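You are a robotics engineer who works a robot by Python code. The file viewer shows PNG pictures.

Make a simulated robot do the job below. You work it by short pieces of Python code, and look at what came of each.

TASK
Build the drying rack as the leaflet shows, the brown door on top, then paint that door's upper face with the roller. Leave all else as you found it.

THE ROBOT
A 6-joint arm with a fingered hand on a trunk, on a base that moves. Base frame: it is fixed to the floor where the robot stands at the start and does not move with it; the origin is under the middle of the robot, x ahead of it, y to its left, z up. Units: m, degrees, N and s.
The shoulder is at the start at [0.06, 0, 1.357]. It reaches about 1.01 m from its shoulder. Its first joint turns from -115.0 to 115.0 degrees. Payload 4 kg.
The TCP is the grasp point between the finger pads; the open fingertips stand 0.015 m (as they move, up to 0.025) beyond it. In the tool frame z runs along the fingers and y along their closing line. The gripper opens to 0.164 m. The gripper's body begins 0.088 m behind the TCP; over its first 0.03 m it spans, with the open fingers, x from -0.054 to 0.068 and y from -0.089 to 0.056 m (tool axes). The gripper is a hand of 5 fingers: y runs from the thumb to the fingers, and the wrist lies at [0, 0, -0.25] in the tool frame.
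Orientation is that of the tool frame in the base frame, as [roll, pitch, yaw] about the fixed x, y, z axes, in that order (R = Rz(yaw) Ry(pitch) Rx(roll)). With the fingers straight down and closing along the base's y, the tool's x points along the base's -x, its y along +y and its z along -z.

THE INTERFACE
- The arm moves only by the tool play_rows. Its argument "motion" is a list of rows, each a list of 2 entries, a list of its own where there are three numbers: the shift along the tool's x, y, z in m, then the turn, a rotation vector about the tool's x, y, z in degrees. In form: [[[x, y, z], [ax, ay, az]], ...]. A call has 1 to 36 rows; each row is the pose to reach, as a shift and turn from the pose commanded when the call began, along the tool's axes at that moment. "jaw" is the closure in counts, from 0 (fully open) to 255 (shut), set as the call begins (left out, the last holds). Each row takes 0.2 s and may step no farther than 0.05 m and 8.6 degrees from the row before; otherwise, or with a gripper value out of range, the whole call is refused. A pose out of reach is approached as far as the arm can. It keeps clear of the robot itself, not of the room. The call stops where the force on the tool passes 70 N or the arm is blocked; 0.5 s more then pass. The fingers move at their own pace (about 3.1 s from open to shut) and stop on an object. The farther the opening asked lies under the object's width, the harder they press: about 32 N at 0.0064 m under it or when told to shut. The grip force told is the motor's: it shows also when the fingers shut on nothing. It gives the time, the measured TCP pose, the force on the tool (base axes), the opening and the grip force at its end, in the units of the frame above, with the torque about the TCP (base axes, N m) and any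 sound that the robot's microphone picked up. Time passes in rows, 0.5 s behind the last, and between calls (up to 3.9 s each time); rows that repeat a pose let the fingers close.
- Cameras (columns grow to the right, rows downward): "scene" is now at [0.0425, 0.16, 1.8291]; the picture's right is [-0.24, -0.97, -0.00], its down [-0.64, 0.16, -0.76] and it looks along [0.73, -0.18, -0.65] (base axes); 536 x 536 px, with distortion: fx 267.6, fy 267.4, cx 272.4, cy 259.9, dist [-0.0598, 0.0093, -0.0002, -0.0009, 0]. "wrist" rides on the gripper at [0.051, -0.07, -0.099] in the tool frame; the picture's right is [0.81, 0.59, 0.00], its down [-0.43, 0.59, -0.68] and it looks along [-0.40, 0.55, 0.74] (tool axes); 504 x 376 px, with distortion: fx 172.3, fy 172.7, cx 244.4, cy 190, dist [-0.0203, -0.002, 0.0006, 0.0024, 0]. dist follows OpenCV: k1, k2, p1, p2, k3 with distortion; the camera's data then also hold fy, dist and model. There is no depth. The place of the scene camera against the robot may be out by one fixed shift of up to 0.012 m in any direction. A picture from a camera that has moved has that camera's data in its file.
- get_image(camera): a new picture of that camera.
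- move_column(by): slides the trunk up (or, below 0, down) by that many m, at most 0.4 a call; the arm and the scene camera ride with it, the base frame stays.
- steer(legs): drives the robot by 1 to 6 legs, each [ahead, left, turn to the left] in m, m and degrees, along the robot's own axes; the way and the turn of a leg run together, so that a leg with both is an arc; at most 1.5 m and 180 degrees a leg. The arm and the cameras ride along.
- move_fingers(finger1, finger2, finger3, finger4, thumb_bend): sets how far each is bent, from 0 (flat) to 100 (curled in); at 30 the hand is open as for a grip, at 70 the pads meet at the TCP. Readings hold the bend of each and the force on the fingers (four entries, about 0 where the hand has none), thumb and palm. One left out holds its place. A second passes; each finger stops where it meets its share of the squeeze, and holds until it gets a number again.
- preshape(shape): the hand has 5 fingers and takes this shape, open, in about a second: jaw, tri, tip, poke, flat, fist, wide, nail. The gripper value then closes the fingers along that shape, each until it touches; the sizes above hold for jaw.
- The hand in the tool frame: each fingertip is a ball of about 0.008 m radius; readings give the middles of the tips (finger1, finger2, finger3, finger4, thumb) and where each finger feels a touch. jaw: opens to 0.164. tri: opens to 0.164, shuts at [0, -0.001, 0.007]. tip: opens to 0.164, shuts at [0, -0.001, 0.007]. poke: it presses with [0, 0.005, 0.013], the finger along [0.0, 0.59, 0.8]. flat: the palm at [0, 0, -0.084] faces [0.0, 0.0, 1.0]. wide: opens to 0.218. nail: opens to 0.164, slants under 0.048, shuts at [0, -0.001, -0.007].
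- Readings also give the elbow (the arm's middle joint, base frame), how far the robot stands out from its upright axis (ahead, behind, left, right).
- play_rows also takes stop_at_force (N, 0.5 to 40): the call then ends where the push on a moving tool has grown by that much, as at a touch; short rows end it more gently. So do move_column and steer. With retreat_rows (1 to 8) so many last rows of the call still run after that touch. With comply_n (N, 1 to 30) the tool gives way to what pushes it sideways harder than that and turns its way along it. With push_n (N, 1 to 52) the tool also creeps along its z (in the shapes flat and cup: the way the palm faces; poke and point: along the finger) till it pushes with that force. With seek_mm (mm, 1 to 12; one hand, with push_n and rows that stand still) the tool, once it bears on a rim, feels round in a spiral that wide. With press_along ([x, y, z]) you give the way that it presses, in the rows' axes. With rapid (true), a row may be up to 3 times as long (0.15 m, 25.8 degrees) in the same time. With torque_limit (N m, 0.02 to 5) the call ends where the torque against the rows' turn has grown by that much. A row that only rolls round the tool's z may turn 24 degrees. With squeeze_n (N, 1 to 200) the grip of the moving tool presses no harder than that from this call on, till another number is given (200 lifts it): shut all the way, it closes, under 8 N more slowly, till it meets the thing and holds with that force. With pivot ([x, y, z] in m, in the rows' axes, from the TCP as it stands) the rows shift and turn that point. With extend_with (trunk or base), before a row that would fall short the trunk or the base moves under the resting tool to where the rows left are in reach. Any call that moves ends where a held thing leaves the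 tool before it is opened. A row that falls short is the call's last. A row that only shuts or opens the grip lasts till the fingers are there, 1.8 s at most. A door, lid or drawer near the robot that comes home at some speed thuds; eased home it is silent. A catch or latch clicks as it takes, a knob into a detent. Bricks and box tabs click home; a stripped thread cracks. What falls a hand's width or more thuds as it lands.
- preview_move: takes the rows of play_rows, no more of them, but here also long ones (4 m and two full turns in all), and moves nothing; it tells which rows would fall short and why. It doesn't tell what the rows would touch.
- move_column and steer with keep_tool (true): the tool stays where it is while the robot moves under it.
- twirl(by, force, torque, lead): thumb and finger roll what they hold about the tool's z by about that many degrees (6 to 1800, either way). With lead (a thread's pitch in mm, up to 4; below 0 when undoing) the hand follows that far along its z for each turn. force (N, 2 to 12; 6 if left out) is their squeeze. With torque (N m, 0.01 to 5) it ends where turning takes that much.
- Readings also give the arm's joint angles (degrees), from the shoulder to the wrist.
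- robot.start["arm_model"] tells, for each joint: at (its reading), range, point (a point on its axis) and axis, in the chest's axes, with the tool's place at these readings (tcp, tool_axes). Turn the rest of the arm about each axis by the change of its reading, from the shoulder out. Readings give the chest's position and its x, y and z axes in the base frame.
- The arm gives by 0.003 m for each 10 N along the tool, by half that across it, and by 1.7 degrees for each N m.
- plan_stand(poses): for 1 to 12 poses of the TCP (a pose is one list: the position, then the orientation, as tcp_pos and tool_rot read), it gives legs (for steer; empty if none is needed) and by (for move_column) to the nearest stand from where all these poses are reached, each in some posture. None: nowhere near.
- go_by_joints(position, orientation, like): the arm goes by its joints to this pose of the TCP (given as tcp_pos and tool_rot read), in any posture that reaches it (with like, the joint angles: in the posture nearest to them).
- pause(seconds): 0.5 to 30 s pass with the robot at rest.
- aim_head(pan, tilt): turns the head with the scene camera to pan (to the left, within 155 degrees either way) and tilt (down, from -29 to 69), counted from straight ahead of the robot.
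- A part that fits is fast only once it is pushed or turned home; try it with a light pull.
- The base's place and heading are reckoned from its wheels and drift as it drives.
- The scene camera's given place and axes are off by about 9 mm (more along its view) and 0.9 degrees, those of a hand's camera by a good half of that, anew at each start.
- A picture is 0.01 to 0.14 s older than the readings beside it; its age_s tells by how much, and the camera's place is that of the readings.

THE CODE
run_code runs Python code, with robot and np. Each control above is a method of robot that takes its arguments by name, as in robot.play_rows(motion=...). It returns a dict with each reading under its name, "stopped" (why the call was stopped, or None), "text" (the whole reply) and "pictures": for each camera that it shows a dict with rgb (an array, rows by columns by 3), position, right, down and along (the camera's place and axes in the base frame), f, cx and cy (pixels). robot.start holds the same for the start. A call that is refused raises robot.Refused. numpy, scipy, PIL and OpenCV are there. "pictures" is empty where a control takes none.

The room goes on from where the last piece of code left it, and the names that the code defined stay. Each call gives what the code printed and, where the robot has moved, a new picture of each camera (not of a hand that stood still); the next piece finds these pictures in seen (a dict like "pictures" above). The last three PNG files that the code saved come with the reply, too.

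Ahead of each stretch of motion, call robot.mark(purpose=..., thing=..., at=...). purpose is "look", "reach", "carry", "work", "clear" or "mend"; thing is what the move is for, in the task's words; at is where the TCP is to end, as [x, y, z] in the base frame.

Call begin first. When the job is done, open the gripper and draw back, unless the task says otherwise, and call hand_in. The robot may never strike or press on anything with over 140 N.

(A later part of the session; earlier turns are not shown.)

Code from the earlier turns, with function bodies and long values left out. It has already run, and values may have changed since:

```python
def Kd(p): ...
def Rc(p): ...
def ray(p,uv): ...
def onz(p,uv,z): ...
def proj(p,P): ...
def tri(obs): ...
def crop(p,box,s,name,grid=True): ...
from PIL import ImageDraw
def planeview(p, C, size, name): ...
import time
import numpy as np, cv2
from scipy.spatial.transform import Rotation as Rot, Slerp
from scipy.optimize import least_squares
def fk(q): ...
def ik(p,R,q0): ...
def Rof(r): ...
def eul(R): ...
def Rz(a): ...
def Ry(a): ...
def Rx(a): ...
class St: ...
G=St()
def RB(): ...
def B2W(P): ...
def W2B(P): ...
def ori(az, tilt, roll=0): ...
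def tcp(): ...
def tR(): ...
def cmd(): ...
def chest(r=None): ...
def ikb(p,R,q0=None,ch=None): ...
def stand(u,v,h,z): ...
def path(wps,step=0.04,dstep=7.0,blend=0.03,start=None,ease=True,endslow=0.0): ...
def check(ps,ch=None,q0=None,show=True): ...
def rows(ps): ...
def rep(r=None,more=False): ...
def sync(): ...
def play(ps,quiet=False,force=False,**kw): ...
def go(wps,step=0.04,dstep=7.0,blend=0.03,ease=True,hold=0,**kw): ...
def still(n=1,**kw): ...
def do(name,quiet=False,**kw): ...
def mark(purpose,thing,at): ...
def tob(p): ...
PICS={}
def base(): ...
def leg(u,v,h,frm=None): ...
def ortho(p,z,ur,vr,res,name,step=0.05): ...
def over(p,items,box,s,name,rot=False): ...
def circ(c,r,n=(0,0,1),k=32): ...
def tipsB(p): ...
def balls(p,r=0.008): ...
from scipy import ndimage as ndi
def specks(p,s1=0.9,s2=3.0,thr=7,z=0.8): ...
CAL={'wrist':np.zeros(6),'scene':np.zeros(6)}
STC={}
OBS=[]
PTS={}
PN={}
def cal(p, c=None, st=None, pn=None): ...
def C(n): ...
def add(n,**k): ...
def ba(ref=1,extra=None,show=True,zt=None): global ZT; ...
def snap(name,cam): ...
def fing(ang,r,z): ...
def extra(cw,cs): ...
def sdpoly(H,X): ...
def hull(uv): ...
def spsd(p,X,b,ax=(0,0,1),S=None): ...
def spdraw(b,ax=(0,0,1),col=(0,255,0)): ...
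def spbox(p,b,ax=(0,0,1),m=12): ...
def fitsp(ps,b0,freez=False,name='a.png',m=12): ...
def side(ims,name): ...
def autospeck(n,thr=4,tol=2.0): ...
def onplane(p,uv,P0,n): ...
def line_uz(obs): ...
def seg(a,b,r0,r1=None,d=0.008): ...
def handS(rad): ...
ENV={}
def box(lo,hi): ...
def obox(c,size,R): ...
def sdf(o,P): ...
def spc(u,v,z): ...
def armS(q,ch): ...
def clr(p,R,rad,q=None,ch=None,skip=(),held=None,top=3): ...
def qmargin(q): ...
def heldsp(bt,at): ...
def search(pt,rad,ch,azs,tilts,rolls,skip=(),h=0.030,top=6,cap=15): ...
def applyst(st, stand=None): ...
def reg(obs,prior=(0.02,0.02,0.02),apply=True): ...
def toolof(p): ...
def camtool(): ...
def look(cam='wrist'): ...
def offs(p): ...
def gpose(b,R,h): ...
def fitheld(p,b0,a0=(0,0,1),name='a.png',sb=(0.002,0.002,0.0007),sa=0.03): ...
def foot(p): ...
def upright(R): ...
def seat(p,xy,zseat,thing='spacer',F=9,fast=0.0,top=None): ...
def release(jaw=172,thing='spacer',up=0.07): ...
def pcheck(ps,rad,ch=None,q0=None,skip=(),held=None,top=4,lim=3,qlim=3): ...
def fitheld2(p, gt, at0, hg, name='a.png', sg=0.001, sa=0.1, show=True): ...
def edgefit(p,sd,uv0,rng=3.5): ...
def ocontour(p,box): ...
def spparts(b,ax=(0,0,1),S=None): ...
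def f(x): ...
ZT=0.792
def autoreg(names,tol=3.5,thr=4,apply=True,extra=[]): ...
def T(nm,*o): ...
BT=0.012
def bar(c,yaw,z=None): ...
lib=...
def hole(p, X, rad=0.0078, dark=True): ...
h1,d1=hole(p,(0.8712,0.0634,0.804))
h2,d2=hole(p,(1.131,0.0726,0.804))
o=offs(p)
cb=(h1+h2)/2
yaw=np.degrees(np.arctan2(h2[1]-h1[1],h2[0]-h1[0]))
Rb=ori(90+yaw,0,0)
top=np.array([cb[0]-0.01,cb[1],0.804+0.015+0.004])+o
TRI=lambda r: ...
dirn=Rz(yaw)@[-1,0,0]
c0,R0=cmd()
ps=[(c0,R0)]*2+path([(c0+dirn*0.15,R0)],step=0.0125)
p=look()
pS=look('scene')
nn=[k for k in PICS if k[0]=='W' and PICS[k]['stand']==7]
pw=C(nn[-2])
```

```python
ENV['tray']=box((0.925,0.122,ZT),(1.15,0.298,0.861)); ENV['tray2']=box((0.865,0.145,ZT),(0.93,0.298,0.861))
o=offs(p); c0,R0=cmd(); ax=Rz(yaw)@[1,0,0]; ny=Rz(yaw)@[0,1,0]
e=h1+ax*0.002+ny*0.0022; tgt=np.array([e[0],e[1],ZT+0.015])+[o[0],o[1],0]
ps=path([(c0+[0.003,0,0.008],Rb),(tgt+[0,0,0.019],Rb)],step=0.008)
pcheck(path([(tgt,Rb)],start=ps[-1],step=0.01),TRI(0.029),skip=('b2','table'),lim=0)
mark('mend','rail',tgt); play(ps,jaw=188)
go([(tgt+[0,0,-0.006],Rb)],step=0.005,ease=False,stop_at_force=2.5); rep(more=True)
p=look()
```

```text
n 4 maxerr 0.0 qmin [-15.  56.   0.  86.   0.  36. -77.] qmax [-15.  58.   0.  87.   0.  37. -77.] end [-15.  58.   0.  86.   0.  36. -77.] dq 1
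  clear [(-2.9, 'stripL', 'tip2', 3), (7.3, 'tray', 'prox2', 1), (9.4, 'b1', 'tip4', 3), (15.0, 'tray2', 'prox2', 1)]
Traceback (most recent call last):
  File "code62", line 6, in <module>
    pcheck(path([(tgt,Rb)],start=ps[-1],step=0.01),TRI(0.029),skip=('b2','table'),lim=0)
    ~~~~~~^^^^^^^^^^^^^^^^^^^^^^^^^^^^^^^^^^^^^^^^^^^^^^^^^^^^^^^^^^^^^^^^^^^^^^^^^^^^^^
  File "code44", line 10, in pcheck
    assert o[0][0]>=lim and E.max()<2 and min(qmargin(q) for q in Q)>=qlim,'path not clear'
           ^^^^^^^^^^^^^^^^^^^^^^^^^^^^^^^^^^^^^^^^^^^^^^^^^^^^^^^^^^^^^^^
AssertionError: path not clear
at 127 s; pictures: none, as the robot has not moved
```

```python
e=h1+ax*0.002+ny*0.0012; tgt=np.array([e[0],e[1],ZT+0.015])+[o[0],o[1],0]
ps=path([(c0+[0.003,0,0.008],Rb),(tgt+[0,0,0.019],Rb)],step=0.008)
mark('mend','rail',tgt); play(ps,jaw=188)
go([(tgt+[0,0,-0.006],Rb)],step=0.005,ease=False,stop_at_force=2.5); rep(more=True)
p=look(); print(toolof(p)[0])
```

```text
t 128.9 tcp [0.8708 0.0662 0.8212] d [-2.8 -1.7 -4.8] F [ 0.3 -0.5 -0.5] T [ 0.03 -0.    0.02] w 0.0439 gf 0.0 ff [0.0, 0.1, 0.1, 0.0, 0.0, 0.1] stop None
    joints allow a turn about the tool's z of: [250.0, -90.0]
    stops so far: 1
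t 130.4 tcp [0.8698 0.0668 0.8033] d [-3.7 -1.1  2.3] F [-0.   0.4  1.2] T [ 0.05 -0.03  0.01] w 0.0441 gf 0.1 ff [0.1, 0.0, 1.0, 0.1, 0.1, 0.0] stop stopped in row 5: the force on the tool changed by as much as was asked; the commanded pose now lies on the row's line, as far along as the tool got
    touch: [-, -, [-0.0178, 0.0232, 0.0146], -, -]
    joints allow a turn about the tool's z of: [250.0, -90.0]
    stops so far: 1
    stopped in row 5: the force on the tool changed by as much as was asked; the commanded pose now lies on the row's line, as far along as the tool got
t 130.4 tcp [0.8698 0.0668 0.8033] d [0. 0. 0.] F [-0.   0.4  1.2] T [ 0.05 -0.03  0.01] w 0.0441 gf 0.1 ff [0.1, 0.0, 1.0, 0.1, 0.1, 0.0] stop stopped in row 5: the force on the tool changed by as much as was asked; the commanded pose now lies on the row's line, as far along as the tool got
    bend: [5.0, 60.0, 60.0, 0.0, 59.0]
    fingertips: [[0.1093, -0.0352, -0.0079], [0.0183, 0.0247, 0.0065], [-0.017, 0.0243, 0.0058], [-0.1133, -0.0364, -0.0107], [0.0001, -0.0292, 0.006]]
    touch: [-, -, [-0.0178, 0.0232, 0.0146], -, -]
    joint angles: [-15.0, 57.7, 0.0, 86.9, 0.2, 35.5, -77.3]
    joints allow a turn about the tool's z of: [250.0, -90.0]
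    robot x, y, heading: [0.2521, -0.054, 7.7]
    chest position: [0.2538, -0.0518, 1.2077]
    stops so far: 1
    stopped in row 5: the force on the tool changed by as much as was asked; the commanded pose now lies on the row's line, as far along as the tool got
[0.8722 0.0661 0.8046]
at 130 s; pictures: scene, wrist
```

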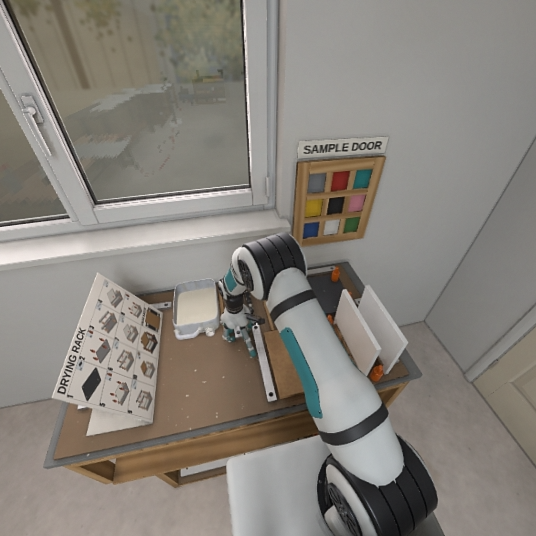

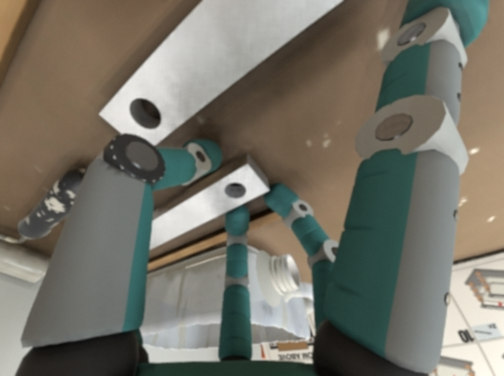

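```python
c0,R0=cmd(); c1=c0+ax*0.004+[0,0,0.002]
play([(c1,R0)],quiet=True); still(2,jaw=255,squeeze_n=18); rep(more=True)
assert G.r['grip_width']>0.02
mark('work','rail',c1-ax*0.15)
go([(c1-ax*0.15+[0,0,0.0005],R0)],step=0.02,hold=1)
p=look(); crop(look('scene'),(200,270,300,400),7,'a.png')
```

```text
t 132.6 tcp [0.8752 0.0672 0.8063] d [1.4 0.3 1. ] F [ 0.1 -0.2  0.1] T [ 0.02 -0.03 -0.04] w 0.0294 gf 17.9 ff [0.0, 7.4, 8.6, 0.0, 16.1, 0.0] stop None
    mean force: [0.21, 0.19, 0.14]
    touch: [-, [0.0108, 0.0112, 0.0053], [-0.0097, 0.012, 0.0063], -, [-0.0001, -0.0157, 0.0063]]
    joints allow a turn about the tool's z of: [250.0, -90.0]
    stops so far: 1
t 132.6 tcp [0.8752 0.0672 0.8063] d [1.4 0.3 1. ] F [ 0.1 -0.2  0.1] T [ 0.02 -0.03 -0.04] w 0.0294 gf 17.9 ff [0.0, 7.4, 8.6, 0.0, 16.1, 0.0] stop None
    mean force: [0.21, 0.19, 0.14]
    bend: [16.0, 65.0, 65.0, 16.0, 63.0]
    fingertips: [[0.1016, -0.0328, -0.0008], [0.0113, 0.0172, 0.0055], [-0.0101, 0.0172, 0.0065], [-0.1013, -0.0335, -0.001], [-0.0004, -0.0209, 0.006]]
    touch: [-, [0.0108, 0.0112, 0.0053], [-0.0097, 0.012, 0.0063], -, [-0.0001, -0.0157, 0.0063]]
    joint angles: [-14.9, 57.8, 0.0, 86.1, 0.1, 36.1, -77.3]
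    joints allow a turn about the tool's z of: [250.0, -90.0]
    robot x, y, heading: [0.2521, -0.0541, 7.7]
    chest position: [0.2539, -0.0517, 1.2078]
    stops so far: 1
t 135.1 tcp [0.7256 0.0598 0.8091] d [ 1.7 -0.8  3.3] F [-0.4 -0.6  0.4] T [-0.02  0.01 -0.01] w 0.0297 gf 17.6 ff [0.0, 9.0, 10.2, 0.0, 19.2, 0.1] stop None
    touch: [-, [0.0114, 0.011, 0.0053], [-0.012, 0.0109, 0.0058], -, [0.0002, -0.016, 0.006]]
    joints allow a turn about the tool's z of: [240.0, -100.0]
    stops so far: 1
at 135 s; pictures: scene, wrist, a.png
```

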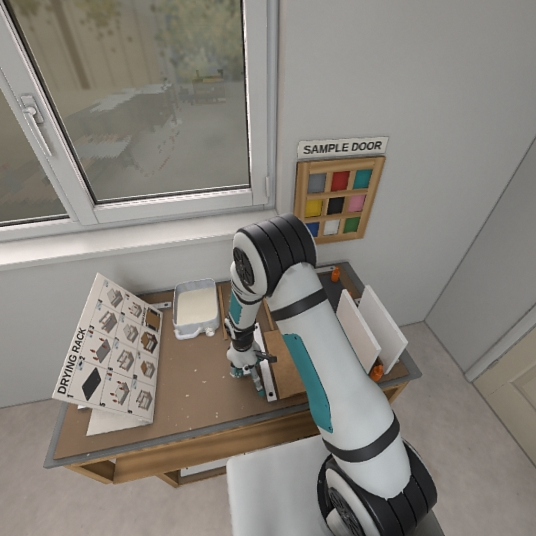

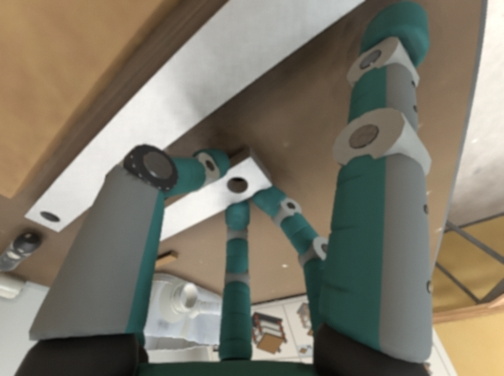

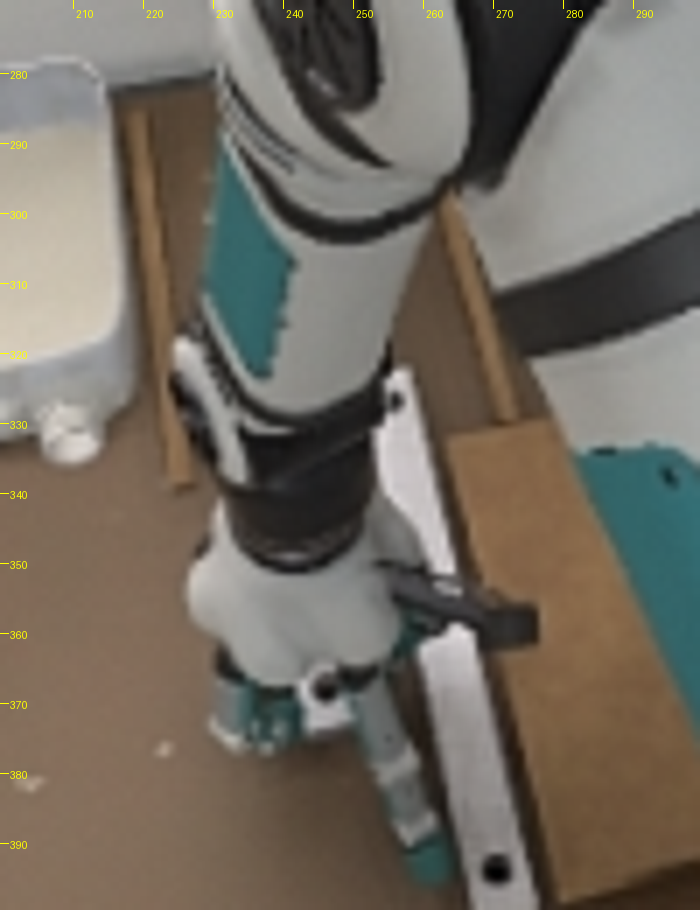

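```python
h,d=hole(p,(0.724,0.058,0.805)); print(h,d); o=offs(p); print(o)
c0,R0=cmd(); mid=h+ax*0.13+ny*0.002; tgt=np.array([mid[0]+o[0],mid[1]+o[1],c0[2]-0.0005])
mark('reach','rail',tgt); still(1,jaw=186,quiet=True)
go([(tgt,R0)],step=0.025)
p=look(); print(toolof(p)[0])
```

```text
[0.7234 0.0575 0.805 ] 0.015750896015517542
[-0.0016  0.0009 -0.002 ]
t 138.6 tcp [0.8523 0.064  0.8057] d [ 0.7 -1.8  0.4] F [-0.3 -0.3  0.6] T [ 0.    0.   -0.03] w 0.0454 gf 0.0 ff [0.0, 0.0, 0.2, 0.2, 0.0, 0.1] stop None
    joints allow a turn about the tool's z of: [250.0, -90.0]
    stops so far: 1
[0.8528 0.0649 0.8064]
at 139 s; pictures: scene, wrist
```

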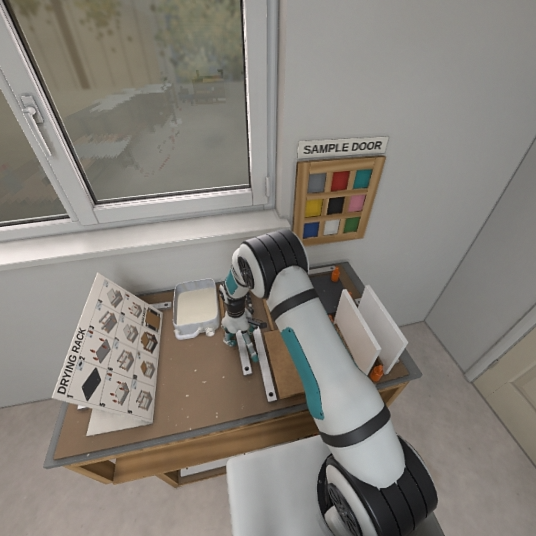

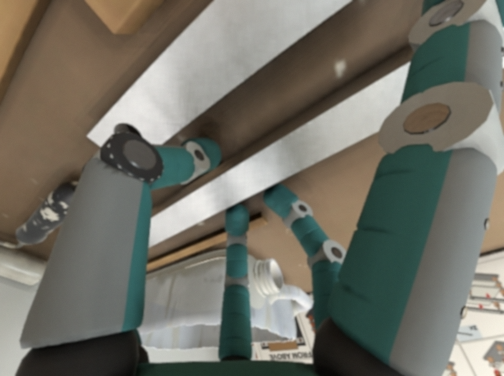

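```python
still(3,jaw=255,squeeze_n=25); rep(more=True); F0=np.array(G.r['force'])
p=look(); 
def bardraw(c,R,col=(0,255,0)):
    # c: middle of the top face, R: x along the rail
    k=np.linspace(-.15,.15,16)
    out=[(c+np.c_[k,np.full(16,y),np.full(16,z)]@R.T,col) for y,z in((-.015,0),(.015,0),(-.015,-BT),(.015,-BT))]
    out+=[(c+np.array([[x,-.015,0],[x,.015,0]])@R.T,col) for x in(-.15,.15)]+[(circ(c+R[:,0]*x,0.0078,R[:,2]),col) for x in(-.13,.13)]
    return out
cb=h+ax*0.13; cb[2]=0.804
over(p,bardraw(cb,Rz(yaw)),(120,0,504,280),4,'a.png')
```

```text
t 140.3 tcp [0.8522 0.064  0.8055] d [ 0.6 -1.8  0.2] F [-0.2  0.7  0.1] T [ 0.02 -0.   -0.01] w 0.0282 gf 24.6 ff [0.0, 11.2, 13.0, 0.0, 24.1, 0.1] stop None
    mean force: [-0.17, -0.13, 0.24]
    touch: [-, [0.0082, 0.0113, 0.0042], [-0.0068, 0.0116, 0.0044], -, [-0.0001, -0.0172, 0.0067]]
    joints allow a turn about the tool's z of: [250.0, -90.0]
    stops so far: 1
t 140.3 tcp [0.8522 0.064  0.8055] d [ 0.6 -1.8  0.2] F [-0.2  0.7  0.1] T [ 0.02 -0.   -0.01] w 0.0282 gf 24.6 ff [0.0, 11.2, 13.0, 0.0, 24.1, 0.1] stop None
    mean force: [-0.17, -0.13, 0.24]
    bend: [15.0, 66.0, 66.0, 14.0, 63.0]
    fingertips: [[0.1029, -0.0325, -0.0031], [0.008, 0.0164, 0.0039], [-0.0069, 0.0155, 0.0049], [-0.1044, -0.0335, -0.004], [-0.0004, -0.0212, 0.0061]]
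    touch: [-, [0.0082, 0.0113, 0.0042], [-0.0068, 0.0116, 0.0044], -, [-0.0001, -0.0172, 0.0067]]
    joint angles: [-15.3, 55.5, 0.0, 91.5, 0.2, 33.2, -77.0]
    joints allow a turn about the tool's z of: [250.0, -90.0]
    robot x, y, heading: [0.2521, -0.0541, 7.7]
    chest position: [0.253, -0.0513, 1.2079]
    stops so far: 1
at 140 s; pictures: scene, wrist, a.png
```

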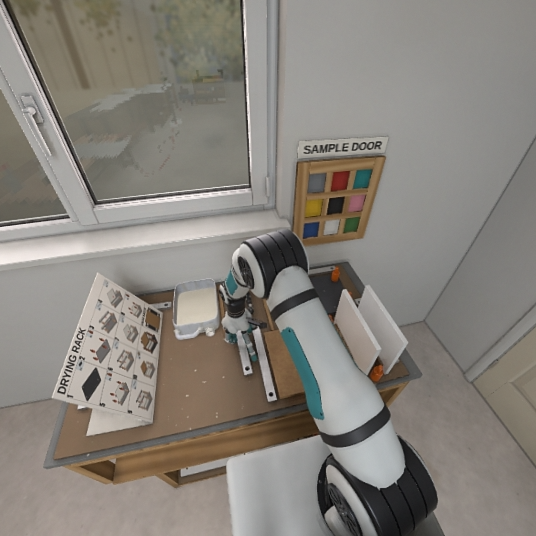

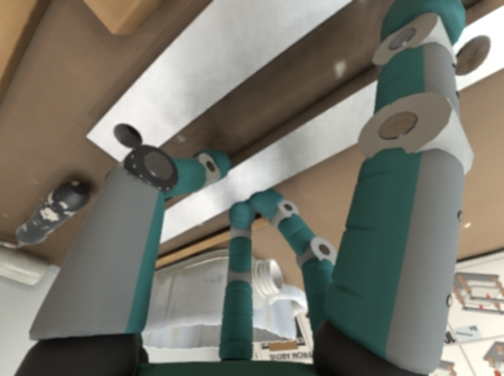

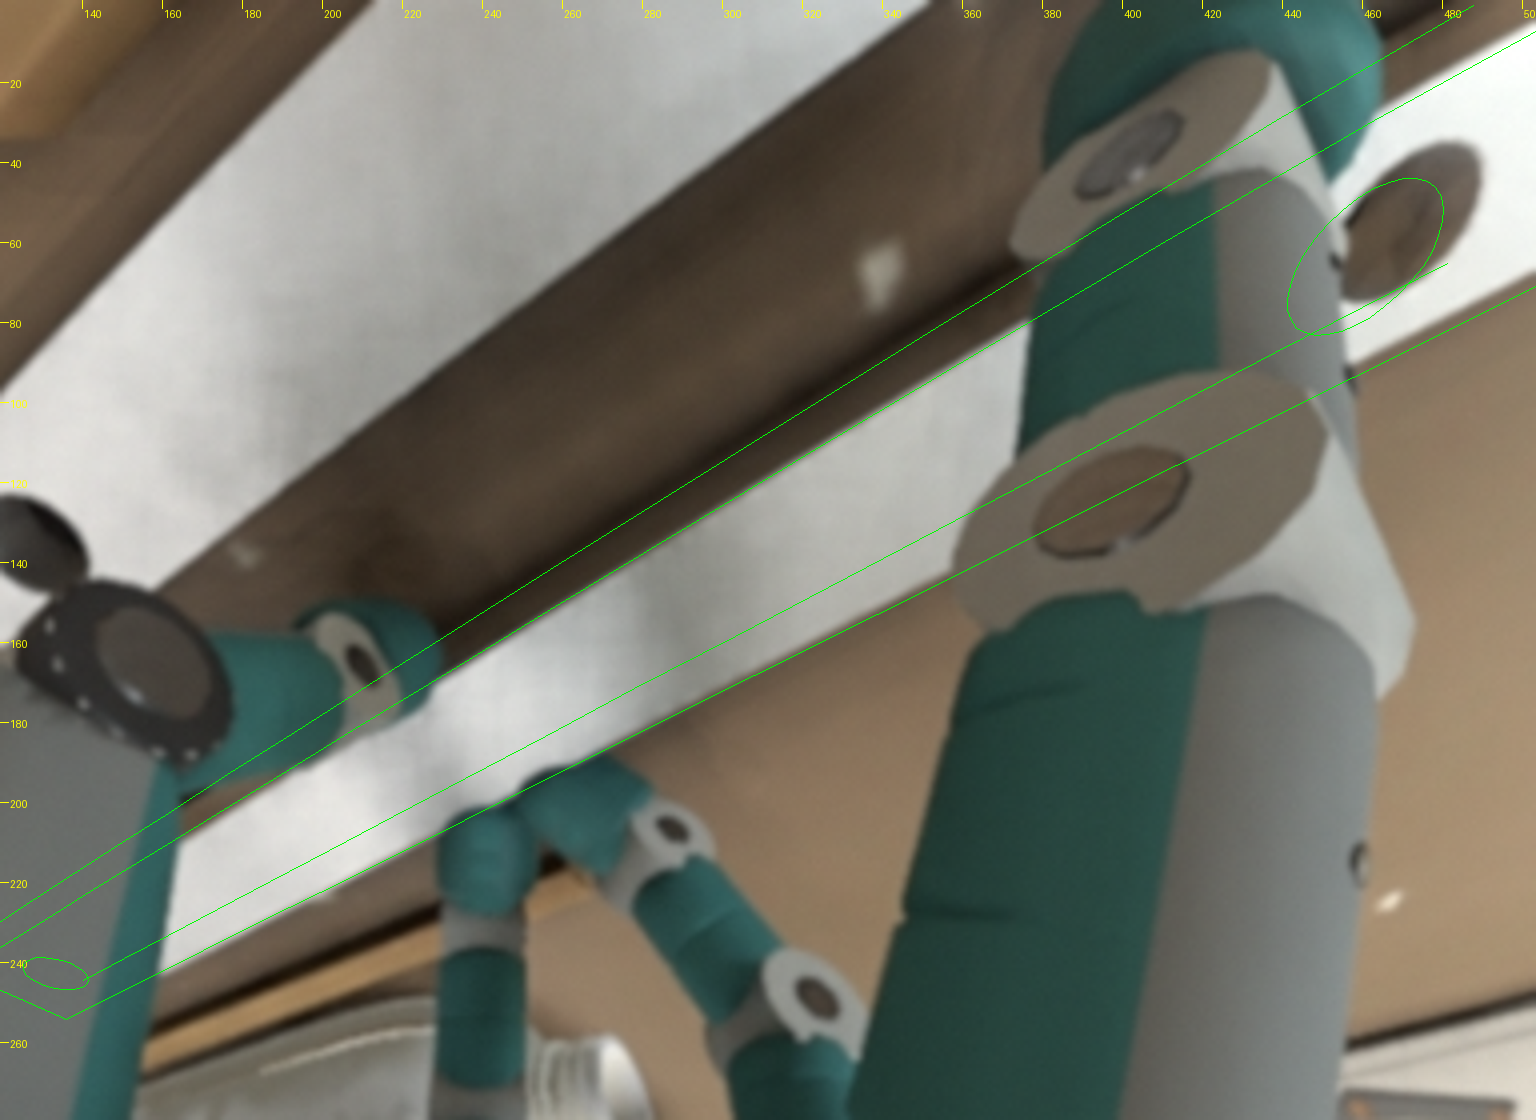

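```python
lib=r'''
def handmask(p,grow=0.003):
    t=np.array(p['tips']); rad=np.hypot(t[:,0],t[:,1]); S,N=handS(np.round(rad,3)); S=S[[n[:3] in('pro','mid','tip','pal') for n in N]]
    tp,R=toolof(p); m=np.zeros(p['rgb'].shape[:2],np.uint8)
    for s in S:
        c=R@s[:3]+tp; d=c-p['position']; L=np.linalg.norm(d); r=s[3]+grow
        if L<=r+0.003: continue
        cc=circ(c-d/L*r*r/L,r*np.sqrt(1-(r/L)**2),d,k=14); z=((cc-p['position'])@Rc(p))
        if (z[:,2]<0.3*np.hypot(z[:,0],z[:,1])).any(): continue
        cv2.fillConvexPoly(m,hull(proj(p,cc)).round().astype(np.int32),1)
    return m
def efit(p,M,Nn,c,R,sig,rng=(6,3,2),pol=-1,chan=None,mask=None,minG=4,verbose=True,w=None):
    # M: model points, Nn: outward directions (object frame); sig: priors (3 shifts, 3 turns in the object frame)
    g=p['rgb'].astype(np.float32).mean(2) if chan is None else chan
    g=cv2.GaussianBlur(g,(0,0),0.6); H,W=g.shape; x=np.zeros(6); sig=np.array(sig,float)
    pose=lambda x:(c+R@x[:3],R@Rot.from_rotvec(x[3:]).as_matrix())
    Tn=np.cross(Nn,[0,0,1.]) if w is None else w
    for k in rng:
        cc,RR=pose(x); P=cc+M@RR.T; uv=proj(p,P); tt=proj(p,P+Tn@RR.T*1e-4)-uv; n=np.c_[tt[:,1],-tt[:,0]]; n/=np.linalg.norm(n,axis=1,keepdims=True)
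        n*=np.sign(((proj(p,P+Nn@RR.T*1e-4)-uv)*n).sum(1))[:,None]
        z=(P-p['position'])@Rc(p)
        t=np.arange(-k-1,k+1.01,0.25); XY=uv[:,None]+n[:,None]*t[None,:,None]
        ok=(XY[...,0].min(1)>1)&(XY[...,0].max(1)<W-2)&(XY[...,1].min(1)>1)&(XY[...,1].max(1)<H-2)&(z[:,2]>0.4*np.hypot(z[:,0],z[:,1]))
        if mask is not None: ok&=ndi.map_coordinates(mask,[XY[...,1],XY[...,0]],order=0,mode='nearest').max(1)==0
        pr=ndi.map_coordinates(g,[XY[...,1],XY[...,0]],order=3,mode='nearest'); gr=np.gradient(pr,axis=1)*4; gr=np.abs(gr) if pol==0 else gr*pol
        i=gr.argmax(1); ok&=(i>2)&(i<len(t)-3)&(gr.max(1)>minG)
        ww=np.clip(gr-0.6*gr.max(1,keepdims=True),0,None)*(np.abs(t[None]-t[i][:,None])<2); ts=(ww*t).sum(1)/(ww.sum(1)+1e-9); E=(uv+n*ts[:,None])[ok]; nn=n[ok]
        def f(x):
            cc,RR=pose(x); return np.r_[((proj(p,cc+M[ok]@RR.T)-E)*nn).sum(1)/1.0,x/sig]
        s=least_squares(f,x,loss='soft_l1',f_scale=0.7,x_scale=sig); x=s.x
    if verbose: print('efit n',ok.sum(),'rms %.2f'%np.sqrt((s.fun[:-6]**2).mean()) if ok.sum() else '','shift',(x[:3]*1e3).round(1),'turn',np.degrees(x[3:]).round(2))
    efit.E=E
    return pose(x)
def barmodel(hw=0.015,hr=0.0078):
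    k=np.linspace(-.147,.147,70); M=[np.c_[k,k*0+s*hw,k*0] for s in(-1,1)]; N=[np.tile([0,s,0.],(70,1)) for s in(-1,1)]
    k=np.linspace(-.012,.012,8); t=np.linspace(0,2*np.pi,24,endpoint=False); e=np.c_[np.cos(t),np.sin(t),t*0]
    for s in(-1,1):
        M+=[np.c_[k*0+s*.15,k,k*0],e*hr+[s*.13,0,0]]; N+=[np.tile([s,0,0.],(8,1)),-e]
    return np.concatenate(M),np.concatenate(N)
def barfit(p,c,R,sig=(0.004,0.003,0.0007,0.005,0.003,0.03),name='a.png',box=(0,0,504,300),s=3,**kw):
    M,N=barmodel(); c,R=efit(p,M,N,np.array(c,float),R,sig,mask=handmask(p) if p['cam']=='wrist' else None,**kw)
    tp,Rt=toolof(p); G.barc=Rt.T@(c-tp); G.barR=Rt.T@R
    print('rail',c.round(4),'yaw %.2f'%np.degrees(np.arctan2(R[1,0],R[0,0])),'slope %.3f'%R[2,0],'roll %.3f'%R[2,1],'in tool',G.barc.round(4))
    if name:
        im=over(p,bardraw(c,R)[:2]+bardraw(c,R)[4:],box,s,None); d=ImageDraw.Draw(im)
        for e in (efit.E-box[:2]+.5)*s: d.ellipse([e[0]-1.5,e[1]-1.5,e[0]+1.5,e[1]+1.5],fill=(255,0,0))
        im.save(name)
    return c,R
def barnow(p):
    tp,Rt=toolof(p); return tp+Rt@G.barc,Rt@G.barR
def heldbar():
    x=G.barR[:,0]; c=G.barc-G.barR[:,2]*0.006
    return np.concatenate([seg(c-x*0.144+G.barR[:,1]*y,c+x*0.144+G.barR[:,1]*y,0.006,d=0.008) for y in(-0.009,0.009)])
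'''
exec(lib); open('lib7.py','w').write(lib)
cb,RB_=barfit(p,cb-ax*0.003,Rz(yaw),rng=(8,4,2))
```

```text
efit n 43 rms 0.22 shift [-0.   1.7 -2.1] turn [-0.12 -0.04  0.67]
rail [0.8502 0.0645 0.8019] yaw 3.09 slope 0.001 roll -0.002 in tool [ 0.0024 -0.0002  0.0043]
at 140 s; pictures: a.png
```

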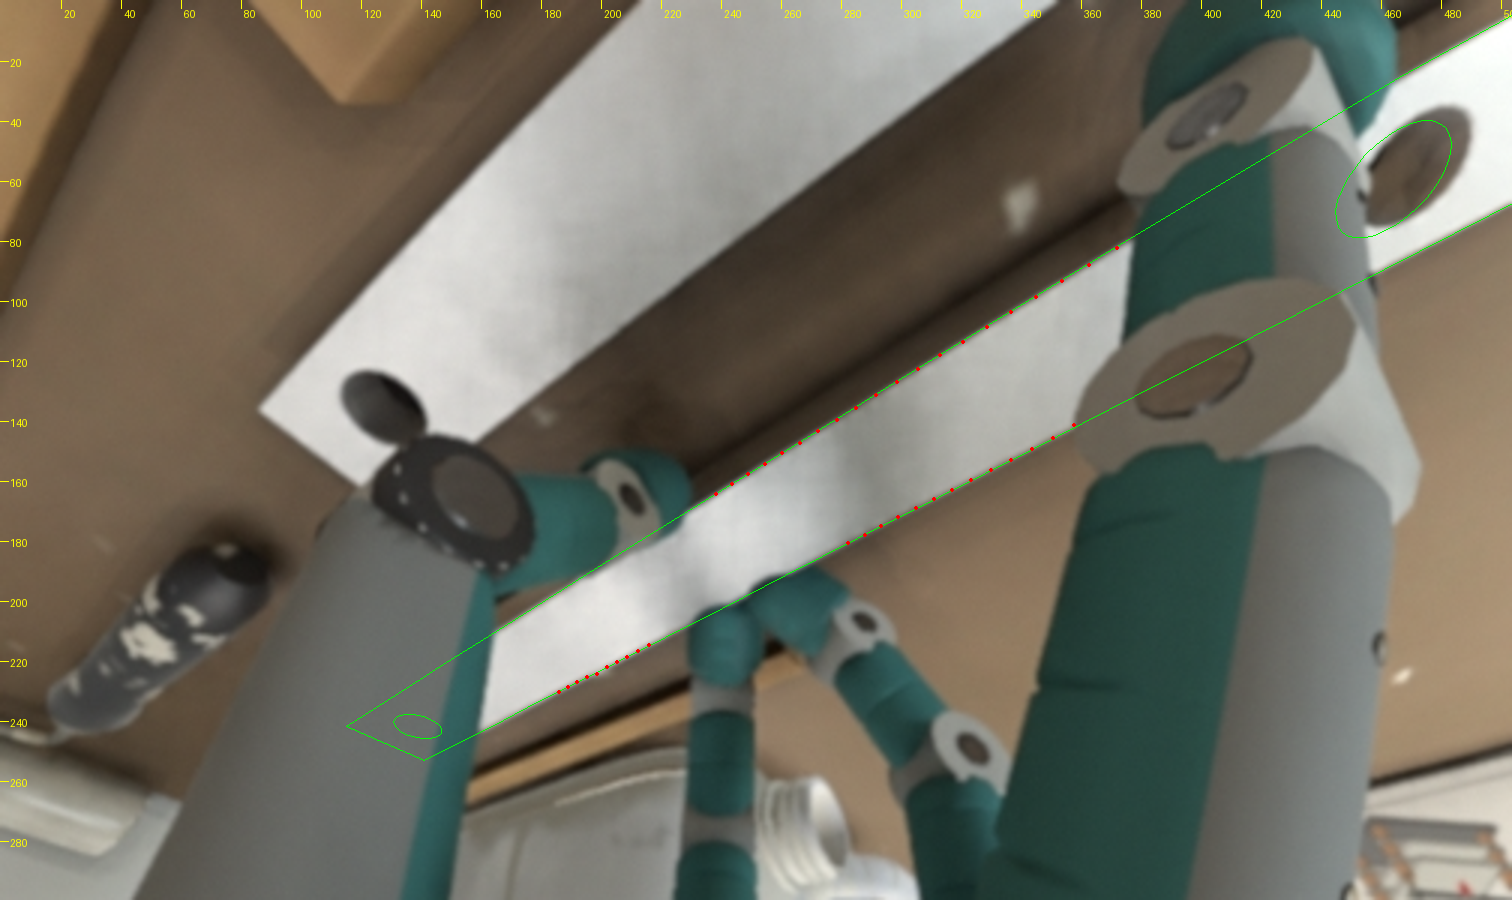

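```python
src=open('lib7.py').read().replace("def handmask(p,grow=0.003)","def handmask(p,grow=-0.0005)"); exec(src); open('lib7.py','w').write(src)
cb,RB_=barfit(p,cb-ax*0.003,RB_,sig=(0.004,0.003,0.001,0.005,0.003,0.03),rng=(4,2,2),box=(300,0,504,160),s=6)
pS=look('scene'); print(hole(pS,(0.72,0.057,0.803)),hole(pS,(0.619,-0.006,0.803)),hole(C('S53'),(0.72,0.057,0.803)) if 'S53' in PICS else list(PICS)[-6:])
print(hole(p,(0.879,-0.004,0.802)))
```

```text
efit n 57 rms 0.34 shift [ 0.   0.5 -0.7] turn [-0.05 -0.01  0.08]
rail [0.8472 0.0648 0.8012] yaw 3.17 slope 0.001 roll -0.003 in tool [0.0054 0.0003 0.005 ]
(array([0.7222, 0.054 , 0.803 ]), np.float64(0.016181523796440996)) (array([ 0.6198, -0.0062,  0.803 ]), np.float64(0.014677606445507028)) ['W52', 'W53', 'S54', 'W55', 'W56', 'S57']
(array([0.8842, 0.0015, 0.802 ]), np.float64(0.020120933826227837))
at 140 s; pictures: a.png
```

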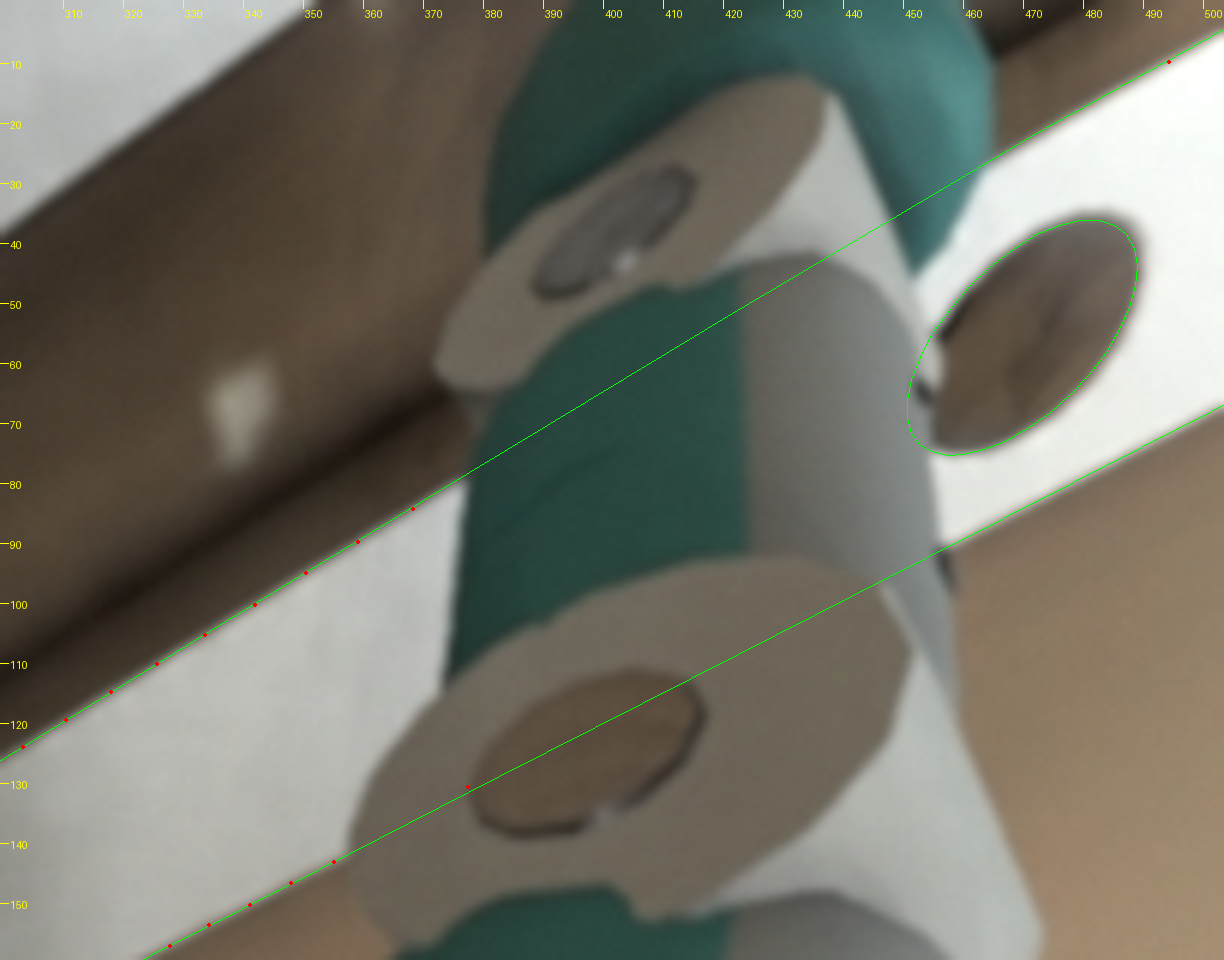

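```python
lib=r'''
from scipy.sparse import lil_matrix
CAL['wi']=np.zeros(4)
_cal0=cal
def cal(p,c=None,st=None,pn=None,wi=None):
    q=_cal0(p,c,st,pn)
    if p['cam']=='wrist' and (c is None or np.any(c)):
        wi=CAL['wi'] if wi is None else wi
        q['f']=p['f']+wi[0]; q['fy']=p['fy']+wi[0]; q['cx']=p['cx']+wi[1]; q['cy']=p['cy']+wi[2]; q['dist']=np.array(p['dist'])+[wi[3],0,0,0,0]
    return q
def ba2(ref=1,wis=(0.01,0.01,0.01,1e-5),show=True,zt=None,use=None):
    global ZT
    cnt={}
    O=[o for o in OBS if use is None or use(o)]
    for n,a,uv in O: cnt[a]=cnt.get(a,0)+1
    ob=[o for o in O if cnt[o[1]]>1]; names=sorted({o[1] for o in ob}); pics=sorted({o[0] for o in ob}); sts=sorted({PICS[n]['stand'] for n in pics}-{ref})
    X0=[PTS[a] if a in PTS else tri([(C(n),uv) for n,b,uv in ob if b==a])[0] for a in names]
    x0=np.r_[CAL['wrist'],CAL['scene'],ZT,0.81,CAL['wi'],np.ravel([STC.get(s,np.zeros(3)) for s in sts]),np.ravel([PN.get(n,np.zeros(6)) for n in pics]),np.ravel(X0)]
    i0=18; i1=i0+3*len(sts); i2=i1+6*len(pics)
    grp={n:([names.index(o[1]) for o in ob if o[0]==n],np.array([o[2] for o in ob if o[0]==n])) for n in pics}
    tb=[i for i,a in enumerate(names) if a[0]=='t']; qb=[i for i,a in enumerate(names) if a[0]=='q']
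    def f(x,full=False):
        X=x[i2:].reshape(-1,3); res=[]; det={}
        for k,n in enumerate(pics):
            p=PICS[n]; s=p['stand']; st=None if s==ref else x[i0+3*sts.index(s):i0+3+3*sts.index(s)]
            q=cal(p,x[:6] if p['cam']=='wrist' else x[6:12],st,x[i1+6*k:i1+6*k+6],x[14:18]); e=proj(q,X[grp[n][0]])-grp[n][1]; det[n]=e; res.append(e.ravel()/0.4)
        if full: return det
        old=CAL['wi']; CAL['wi']=x[14:18]; ex=extra(x[:6],x[6:12]); CAL['wi']=old
        res+=[x[:3]/0.004,x[3:6]/0.008,x[6:9]/0.008,x[9:12]/0.012,x[14:18]/wis,ex,[(x[12]-zt)/0.0007 if zt else 0],(X[tb,2]-x[12])/0.0003,(X[qb,2]-x[13])/0.0003,(x[i0:i1].reshape(-1,3)/[0.02,0.02,0.02]).ravel(),(x[i1:i2].reshape(-1,6)/[.0007,.0007,.0007,.0015,.0015,.0015]).ravel()]
        return np.concatenate(res)
    r0=f(x0); S=lil_matrix((len(r0),len(x0)),dtype=int); r=0
    for k,n in enumerate(pics):
        s=PICS[n]['stand']
        for j in grp[n][0]:
            S[r:r+2,:18]=1; S[r:r+2,i1+6*k:i1+6*k+6]=1; S[r:r+2,i2+3*j:i2+3*j+3]=1
            if s!=ref: S[r:r+2,i0+3*sts.index(s):i0+3+3*sts.index(s)]=1
            r+=2
    m=16+len(extra(x0[:6],0))+1; S[r:r+m,:18]=1; r+=m
    for j in tb+qb: S[r,12:14]=1; S[r,i2+3*j+2]=1; r+=1
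    for j in range(i0,i2): S[r,j]=1; r+=1
    from scipy.optimize._numdiff import approx_derivative,group_columns
    S=S.tocsr(); gc=group_columns(S); x=x0.copy()
    for it in range(12):
        r=f(x); J=approx_derivative(f,x,method='2-point',abs_step=1e-7,f0=r,sparsity=(S,gc)).toarray(); w=1/(1+(r/2.5)**2); w[sum(2*len(grp[n][0]) for n in pics):]=1
        H=J.T@(J*w[:,None]); x=x-np.linalg.solve(H+1e-3*np.eye(len(x)),J.T@(w*r))
    CAL['wrist']=x[:6].copy();CAL['scene']=x[6:12].copy();ZT=x[12];CAL['wi']=x[14:18].copy()
    for k,st in enumerate(sts): STC[st]=x[i0+3*k:i0+3+3*k].copy()
    for k,n in enumerate(pics): PN[n]=x[i1+6*k:i1+6*k+6].copy()
    for k,a in enumerate(names): PTS[a]=x[i2+3*k:i2+3*k+3].copy()
    sd=np.sqrt(np.diag(np.linalg.inv(H+1e-3*np.eye(len(x))))); det=f(x,True); allw=np.concatenate([np.linalg.norm(e,axis=1) for n,e in det.items() if n[0]=='W'])
    print('wrist',(x[:3]*1e3).round(1),np.degrees(x[3:6]).round(2),'sd',(sd[:3]*1e3).round(1),'intr',x[14:18].round(4),sd[14:18].round(4),'scene',(x[6:9]*1e3).round(1),np.degrees(x[9:12]).round(2),'ZT %.4f +- %.4f plate %.4f'%(ZT,sd[12],x[13]),'wrist med %.2f n %d'%(np.median(allw),len(allw)),'cost %.0f'%(np.log1p((f(x)/2.5)**2).sum()))
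    print({k:(v*[1e3,1e3,57.3]).round(1).tolist() for k,v in STC.items()})
    return [(n,names[grp[n][0][i]]) for n,e in det.items() for i in np.nonzero(np.linalg.norm(e,axis=1)>2.0)[0]]
'''
exec(lib); open('lib8.py','w').write(lib)
def allspecks(n):
    p=PICS[n]; q=C(n); m=handmask(q,0.002); out=[]
    for s1,s2,k in((1.2,4,8),(2.2,7,14)):
        g=p['rgb'].astype(float).mean(2); D=ndi.gaussian_filter(g,s1)-ndi.gaussian_filter(g,s2)
        for y,x in zip(*np.nonzero((D==ndi.maximum_filter(D,7))&(D>4.5))):
            if min(x,y)<k or y>=376-k or x>=504-k or m[y,x]: continue
            w=g[y-k:y+k+1,x-k:x+k+1]; ring=np.r_[w[0],w[-1],w[:,0],w[:,-1]]
            if ring.std()>7: continue
            mm=np.clip(w-np.median(ring)-0.35*(w[k,k]-np.median(ring)),0,None); lab,_=ndi.label(mm>0); mm=mm*(lab==lab[k,k])
            if mm.sum()==0: continue
            cy,cx=ndi.center_of_mass(mm); uv=np.array([x-k+cx,y-k+cy])
            if ray(q,uv)[0,2]>-0.3 or any(np.linalg.norm(uv-o[0])<3 for o in out): continue
            P=onz(q,uv,0.8098)[0]; kind='q'
            if sdf(ENV['plate'],P[None]-[0,0,0.002])[0]>0: P=onz(q,uv,0.791)[0]; kind='t'
            if 0.57<P[0]<1.16 and -0.52<P[1]<0.64: out.append((uv,P,kind))
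    return out
AS=[(n,)+o for n in PICS if n[0]=='W' and n not in('W0',) for o in allspecks(n)]
P=np.array([a[2] for a in AS]); from scipy.cluster.hierarchy import fclusterdata
lab=fclusterdata(P,0.004,criterion='distance',method='average'); k=0
for l in set(lab):
    mem=[AS[i] for i in np.nonzero(lab==l)[0]]
    if len({m[0] for m in mem})<len(mem) or len(mem)<3: continue
    X=np.mean([m[2] for m in mem],0); near=[a for a in PTS if a[0]==mem[0][3] and np.linalg.norm(PTS[a]-X)<0.003]
    nm=near[0] if near else mem[0][3]+'a%d'%l
    if not near: PTS[nm]=X
    for m in mem: add(m[0],**{nm:m[1]})
    k+=1
print(len(AS),k)
add('W45',h1f=(404.3,32),h2n=(427.7,68.3),h2f=(279.7,155.5),b1c1=(378.3,38.7),b1c2=(388,55.3),b2c1=(446,48))
add('W46',h1f=(387.6,85.4),h2n=(450.3,96.7),b1c1=(359,100),b1c2=(381.5,106.7),b2c1=(464.2,74.3),dFL=(428.7,36))
add('W47',h1f=(403.2,114),h2n=(471.6,125.7),b1c1=(370,128),b1c2=(394.3,134.3),b2c1=(489,104),dFL=(460.5,69.7))
add('W56',b1c1=(86,136.3),dFL=(113.5,34.5),tb1=(338.7,68)); add('S1',tb1=(251.67,357)); add('S23',tb1=(199.5,371.3)); PTS.setdefault('tb1',np.array([0.772,0.03,0.791]))
for n in PICS:
    if n[0]=='S' and PICS[n]['stand']>=4: autospeck(n,tol=1.5)
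CAL0={k:v.copy() for k,v in CAL.items()}
t0=time.time(); bad=ba2(); print(len(bad),bad[:30],time.time()-t0)
bad=ba2(wis=(3,3,3,0.01)); print(len(bad),bad[:30])
```

```text
235 28
wrist [ 3.4 -4.7  8.5] [-0.1   1.07 -0.06] sd [0.2 0.9 0.8] intr [ 0.0004 -0.0006 -0.0003  0.    ] [0.01 0.01 0.01 0.  ] scene [ 1.   3.5 -2. ] [-0.65 -0.26 -0.81] ZT 0.7894 +- 0.0011 plate 0.8074 wrist med 0.13 n 224 cost 51
{0: [-0.3, -3.5, -0.2], 2: [-0.2, 1.3, 0.1], 3: [0.1, 1.0, 0.0], 4: [0.4, 0.3, -0.0], 5: [0.2, 0.8, 0.0], 6: [-0.7, -0.0, 0.1], 7: [-0.8, -0.1, -0.0]}
1 [('W40', 'ta93')] 5.082334041595459
wrist [ 3.1 -5.   8.4] [ 0.07  1.   -0.08] sd [0.3 0.9 1. ] intr [ 0.3124 -0.4692 -0.7205  0.0001] [0.3902 0.2732 0.4925 0.0006] scene [ 1.1  2.9 -1.8] [-0.68 -0.26 -0.81] ZT 0.7894 +- 0.0012 plate 0.8075 wrist med 0.14 n 224 cost 50
{0: [-0.3, -4.0, -0.2], 2: [-0.6, 1.1, 0.0], 3: [-0.1, 0.9, 0.1], 4: [0.3, 0.2, -0.0], 5: [-0.0, 0.9, 0.0], 6: [-0.9, 0.1, 0.1], 7: [-0.8, -0.1, -0.0]}
1 [('W40', 'ta93')]
at 140 s; pictures: none, as the robot has not moved
```

```python
CAL['wi'][:]=0; bad=ba2(); applyst(STC[7])
print(ZT,{k:PTS[k].round(4).tolist() for k in('h1f','h2n','h2f','pNL','pFL','pFR','dFL','dNL','dNR','dFR','h3l','h3r')})
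ZB=ZT+BT
print(hole(C('W53'),(0.724,0.058,ZB)),hole(C('W48'),(0.8724,0.0646,ZB)),hole(C('W48'),(1.13,0.075,ZB)))
p=C('W56'); print(PN['W56'])
cb,RB_=barfit(p,np.r_[cb[:2],ZB],RB_,sig=(0.004,0.003,0.001,0.005,0.003,0.03),rng=(4,2,2),name=None); print(cb-RB_[:,0]*0.13)
for n in('S54','S57'): print(hole(C(n),(0.72,0.057,ZB)))
```

```text
wrist [ 3.4 -4.7  8.5] [-0.1   1.07 -0.06] sd [0.2 0.9 0.8] intr [ 0.0004 -0.0006 -0.0003  0.    ] [0.01 0.01 0.01 0.  ] scene [ 1.1  3.5 -2. ] [-0.65 -0.26 -0.81] ZT 0.7894 +- 0.0011 plate 0.8074 wrist med 0.13 n 224 cost 51
{0: [-0.3, -3.5, -0.2], 2: [-0.2, 1.3, 0.1], 3: [0.1, 1.0, 0.0], 4: [0.4, 0.2, -0.0], 5: [0.2, 0.8, 0.0], 6: [-0.7, -0.1, 0.1], 7: [-0.8, -0.1, -0.0]}
0.7893971024284365 {'h1f': [0.8792, -0.0036, 0.8029], 'h2n': [0.8715, 0.0646, 0.8031], 'h2f': [1.1312, 0.0751, 0.8034], 'pNL': [0.9224, -0.1307, 0.817], 'pFL': [1.0735, -0.1415, 0.8167], 'pFR': [1.0532, -0.399, 0.8175], 'dFL': [0.8357, -0.0263, 0.8236], 'dNL': [0.5979, -0.0275, 0.8199], 'dNR': [0.5992, -0.2276, 0.8226], 'dFR': [0.8377, -0.2254, 0.8222], 'h3l': [1.1275, -0.1587, 0.8023], 'h3r': [1.1296, -0.4187, 0.8028]}
(array([0.7236, 0.0588, 0.8014]), np.float64(0.016010662620314323)) (array([0.8711, 0.0653, 0.8014]), np.float64(0.015142579357934876)) (array([1.134 , 0.0759, 0.8014]), np.float64(0.015172819187071489))
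[ 0.     -0.0006 -0.0003 -0.0001  0.0006 -0.0003]
efit n 53 rms 0.14 shift [-0.  -1.  -1.8] turn [-0.06 -0.02 -0.26]
rail [0.8472 0.0639 0.7996] yaw 2.91 slope 0.001 roll -0.004 in tool [ 0.0047 -0.0001  0.0063]
[0.7174 0.0573 0.7995]
(array([0.7242, 0.0507, 0.8014]), np.float64(0.020776583040807314))
(array([0.7226, 0.0542, 0.8014]), np.float64(0.016185064223963163))
at 140 s; pictures: none, as the robot has not moved
```

```python
src=open('lib7.py').read().replace("    return m\n","    m[:100,466:]=0\n    return m\n"); exec(src); open('lib7.py','w').write(src)
cb,RB_=barfit(p,np.r_[cb[:2],ZB],RB_,sig=(0.004,0.003,0.0007,0.005,0.003,0.03),rng=(4,2,2),name=None)
ZP=0.8074; LV=0.0445+BT
for k,o_ in list(ENV.items()):
    if o_[0]=='s': o_[1][2]=ZP if k in('FL1','FR1','NL1','NR1') else ZT
ENV['table']=box((0.562,-0.53,0.75),(1.17,0.645,ZT)); ENV['plate']=obox((0.9875,-0.266,ZP-0.009),(0.2,0.31,0.018),Rz(-4.0)); ENV.pop('b2'); ENV['b1']=bar((0.749,-0.005),0.5); ENV['b3']=bar((1.1285,-0.289),90.5)
PIN=dict(NL=np.array([0.922,-0.1308]),FL=np.array([1.072,-0.1413]),FR=np.array([1.0535,-0.4005]),NR=np.array([0.904,-0.3903]))
def bartarget(a,b,ztop):
    # tool pose that lays the held rail level over pins a (tool +x side) and b
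    d=np.r_[PIN[a]-PIN[b],0]; d/=np.linalg.norm(d); d*=np.sign(G.barR[0,0]); Rw=np.c_[d,np.cross([0,0,1],d),[0,0,1]]
    R=Rw@G.barR.T; return np.r_[(PIN[a]+PIN[b])/2,ztop]-R@G.barc,R
hov,Rh=bartarget('NL','NR',ZP+0.073+BT+0.012); c0,R0=cmd(); print(hov,Rh.round(2))
ps=path([(c0+[0,0,0.05],R0),((0.875,0.03,0.93),ori(70,0,0)),((0.915,-0.08,0.945),ori(10,0,0)),(hov+[0.003,0.04,0.02],Rh),(hov,Rh)],step=0.03,dstep=6,blend=0.02)
pcheck(ps,(0.108,0.02,0.02,0.108,0.021),held=heldbar(),skip=('table',),lim=2)
mark('carry','rail',hov); play(ps,); still(2); 
p=look(); c,R=barnow(p); c,R=barfit(p,c,R,sig=(0.002,0.001,0.001,0.02,0.03,0.02),rng=(5,2,2))
```

```text
efit n 74 rms 0.27 shift [-0.8 -0.1 -1.7] turn [-0.1  -0.04  0.01]
rail [0.8465 0.0638 0.7997] yaw 2.92 slope 0.002 roll -0.006 in tool [ 0.0055 -0.0002  0.0062]
[ 0.9127 -0.266   0.9105] [[ 0.08  1.    0.01]
 [ 1.   -0.08  0.  ]
 [ 0.    0.01 -1.  ]]
n 24 maxerr 0.0 qmin [-15.  43.   0.  79.   0.  34. -77.] qmax [17. 55.  0. 93.  1. 49. -9.] end [ 17.  52.   0.  79.   1.  49. -13.] dq 5
  clear [(9.6, 'stripL', 'tip2', 0), (11.1, 'NL1', 'held', 23), (11.2, 'NR1', 'held', 23), (15.8, 'roller', 'tip3', 0)]
t 145.6 tcp [ 0.9136 -0.2658  0.9118] d [0.9 0.2 1.3] F [ 0.   0.3 -0.9] T [-0.01 -0.04 -0.03] w 0.0282 gf 24.5 ff [0.1, 14.0, 14.9, 0.0, 28.8, 0.0] stop None
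    touch: [-, [0.0106, 0.0093, 0.0054], [-0.01, 0.0101, 0.0061], -, [-0.0008, -0.018, 0.0055]]
    joints allow a turn about the tool's z of: [180.0, -160.0]
    stops so far: 1
t 146.3 tcp [ 0.9136 -0.266   0.9119] d [0.9 0.  1.4] F [ 0.4  0.  -1.9] T [ 0.03 -0.01  0.  ] w 0.0282 gf 25.1 ff [0.0, 13.9, 15.1, 0.0, 29.1, 0.0] stop None
    mean force: [0.13, 0.01, -1.05]
    touch: [-, [0.0113, 0.0095, 0.0042], [-0.0106, 0.0102, 0.0059], -, [-0.0001, -0.0176, 0.0059]]
    joints allow a turn about the tool's z of: [180.0, -160.0]
    stops so far: 1
efit n 83 rms 0.16 shift [ 0.8 -1.4 -1. ] turn [-0.52 -0.75 -0.68]
rail [ 0.9136 -0.2641  0.9052] yaw -94.53 slope 0.011 roll -0.011 in tool [ 0.0047 -0.0016  0.0071]
at 146 s; pictures: scene, wrist, a.png
```

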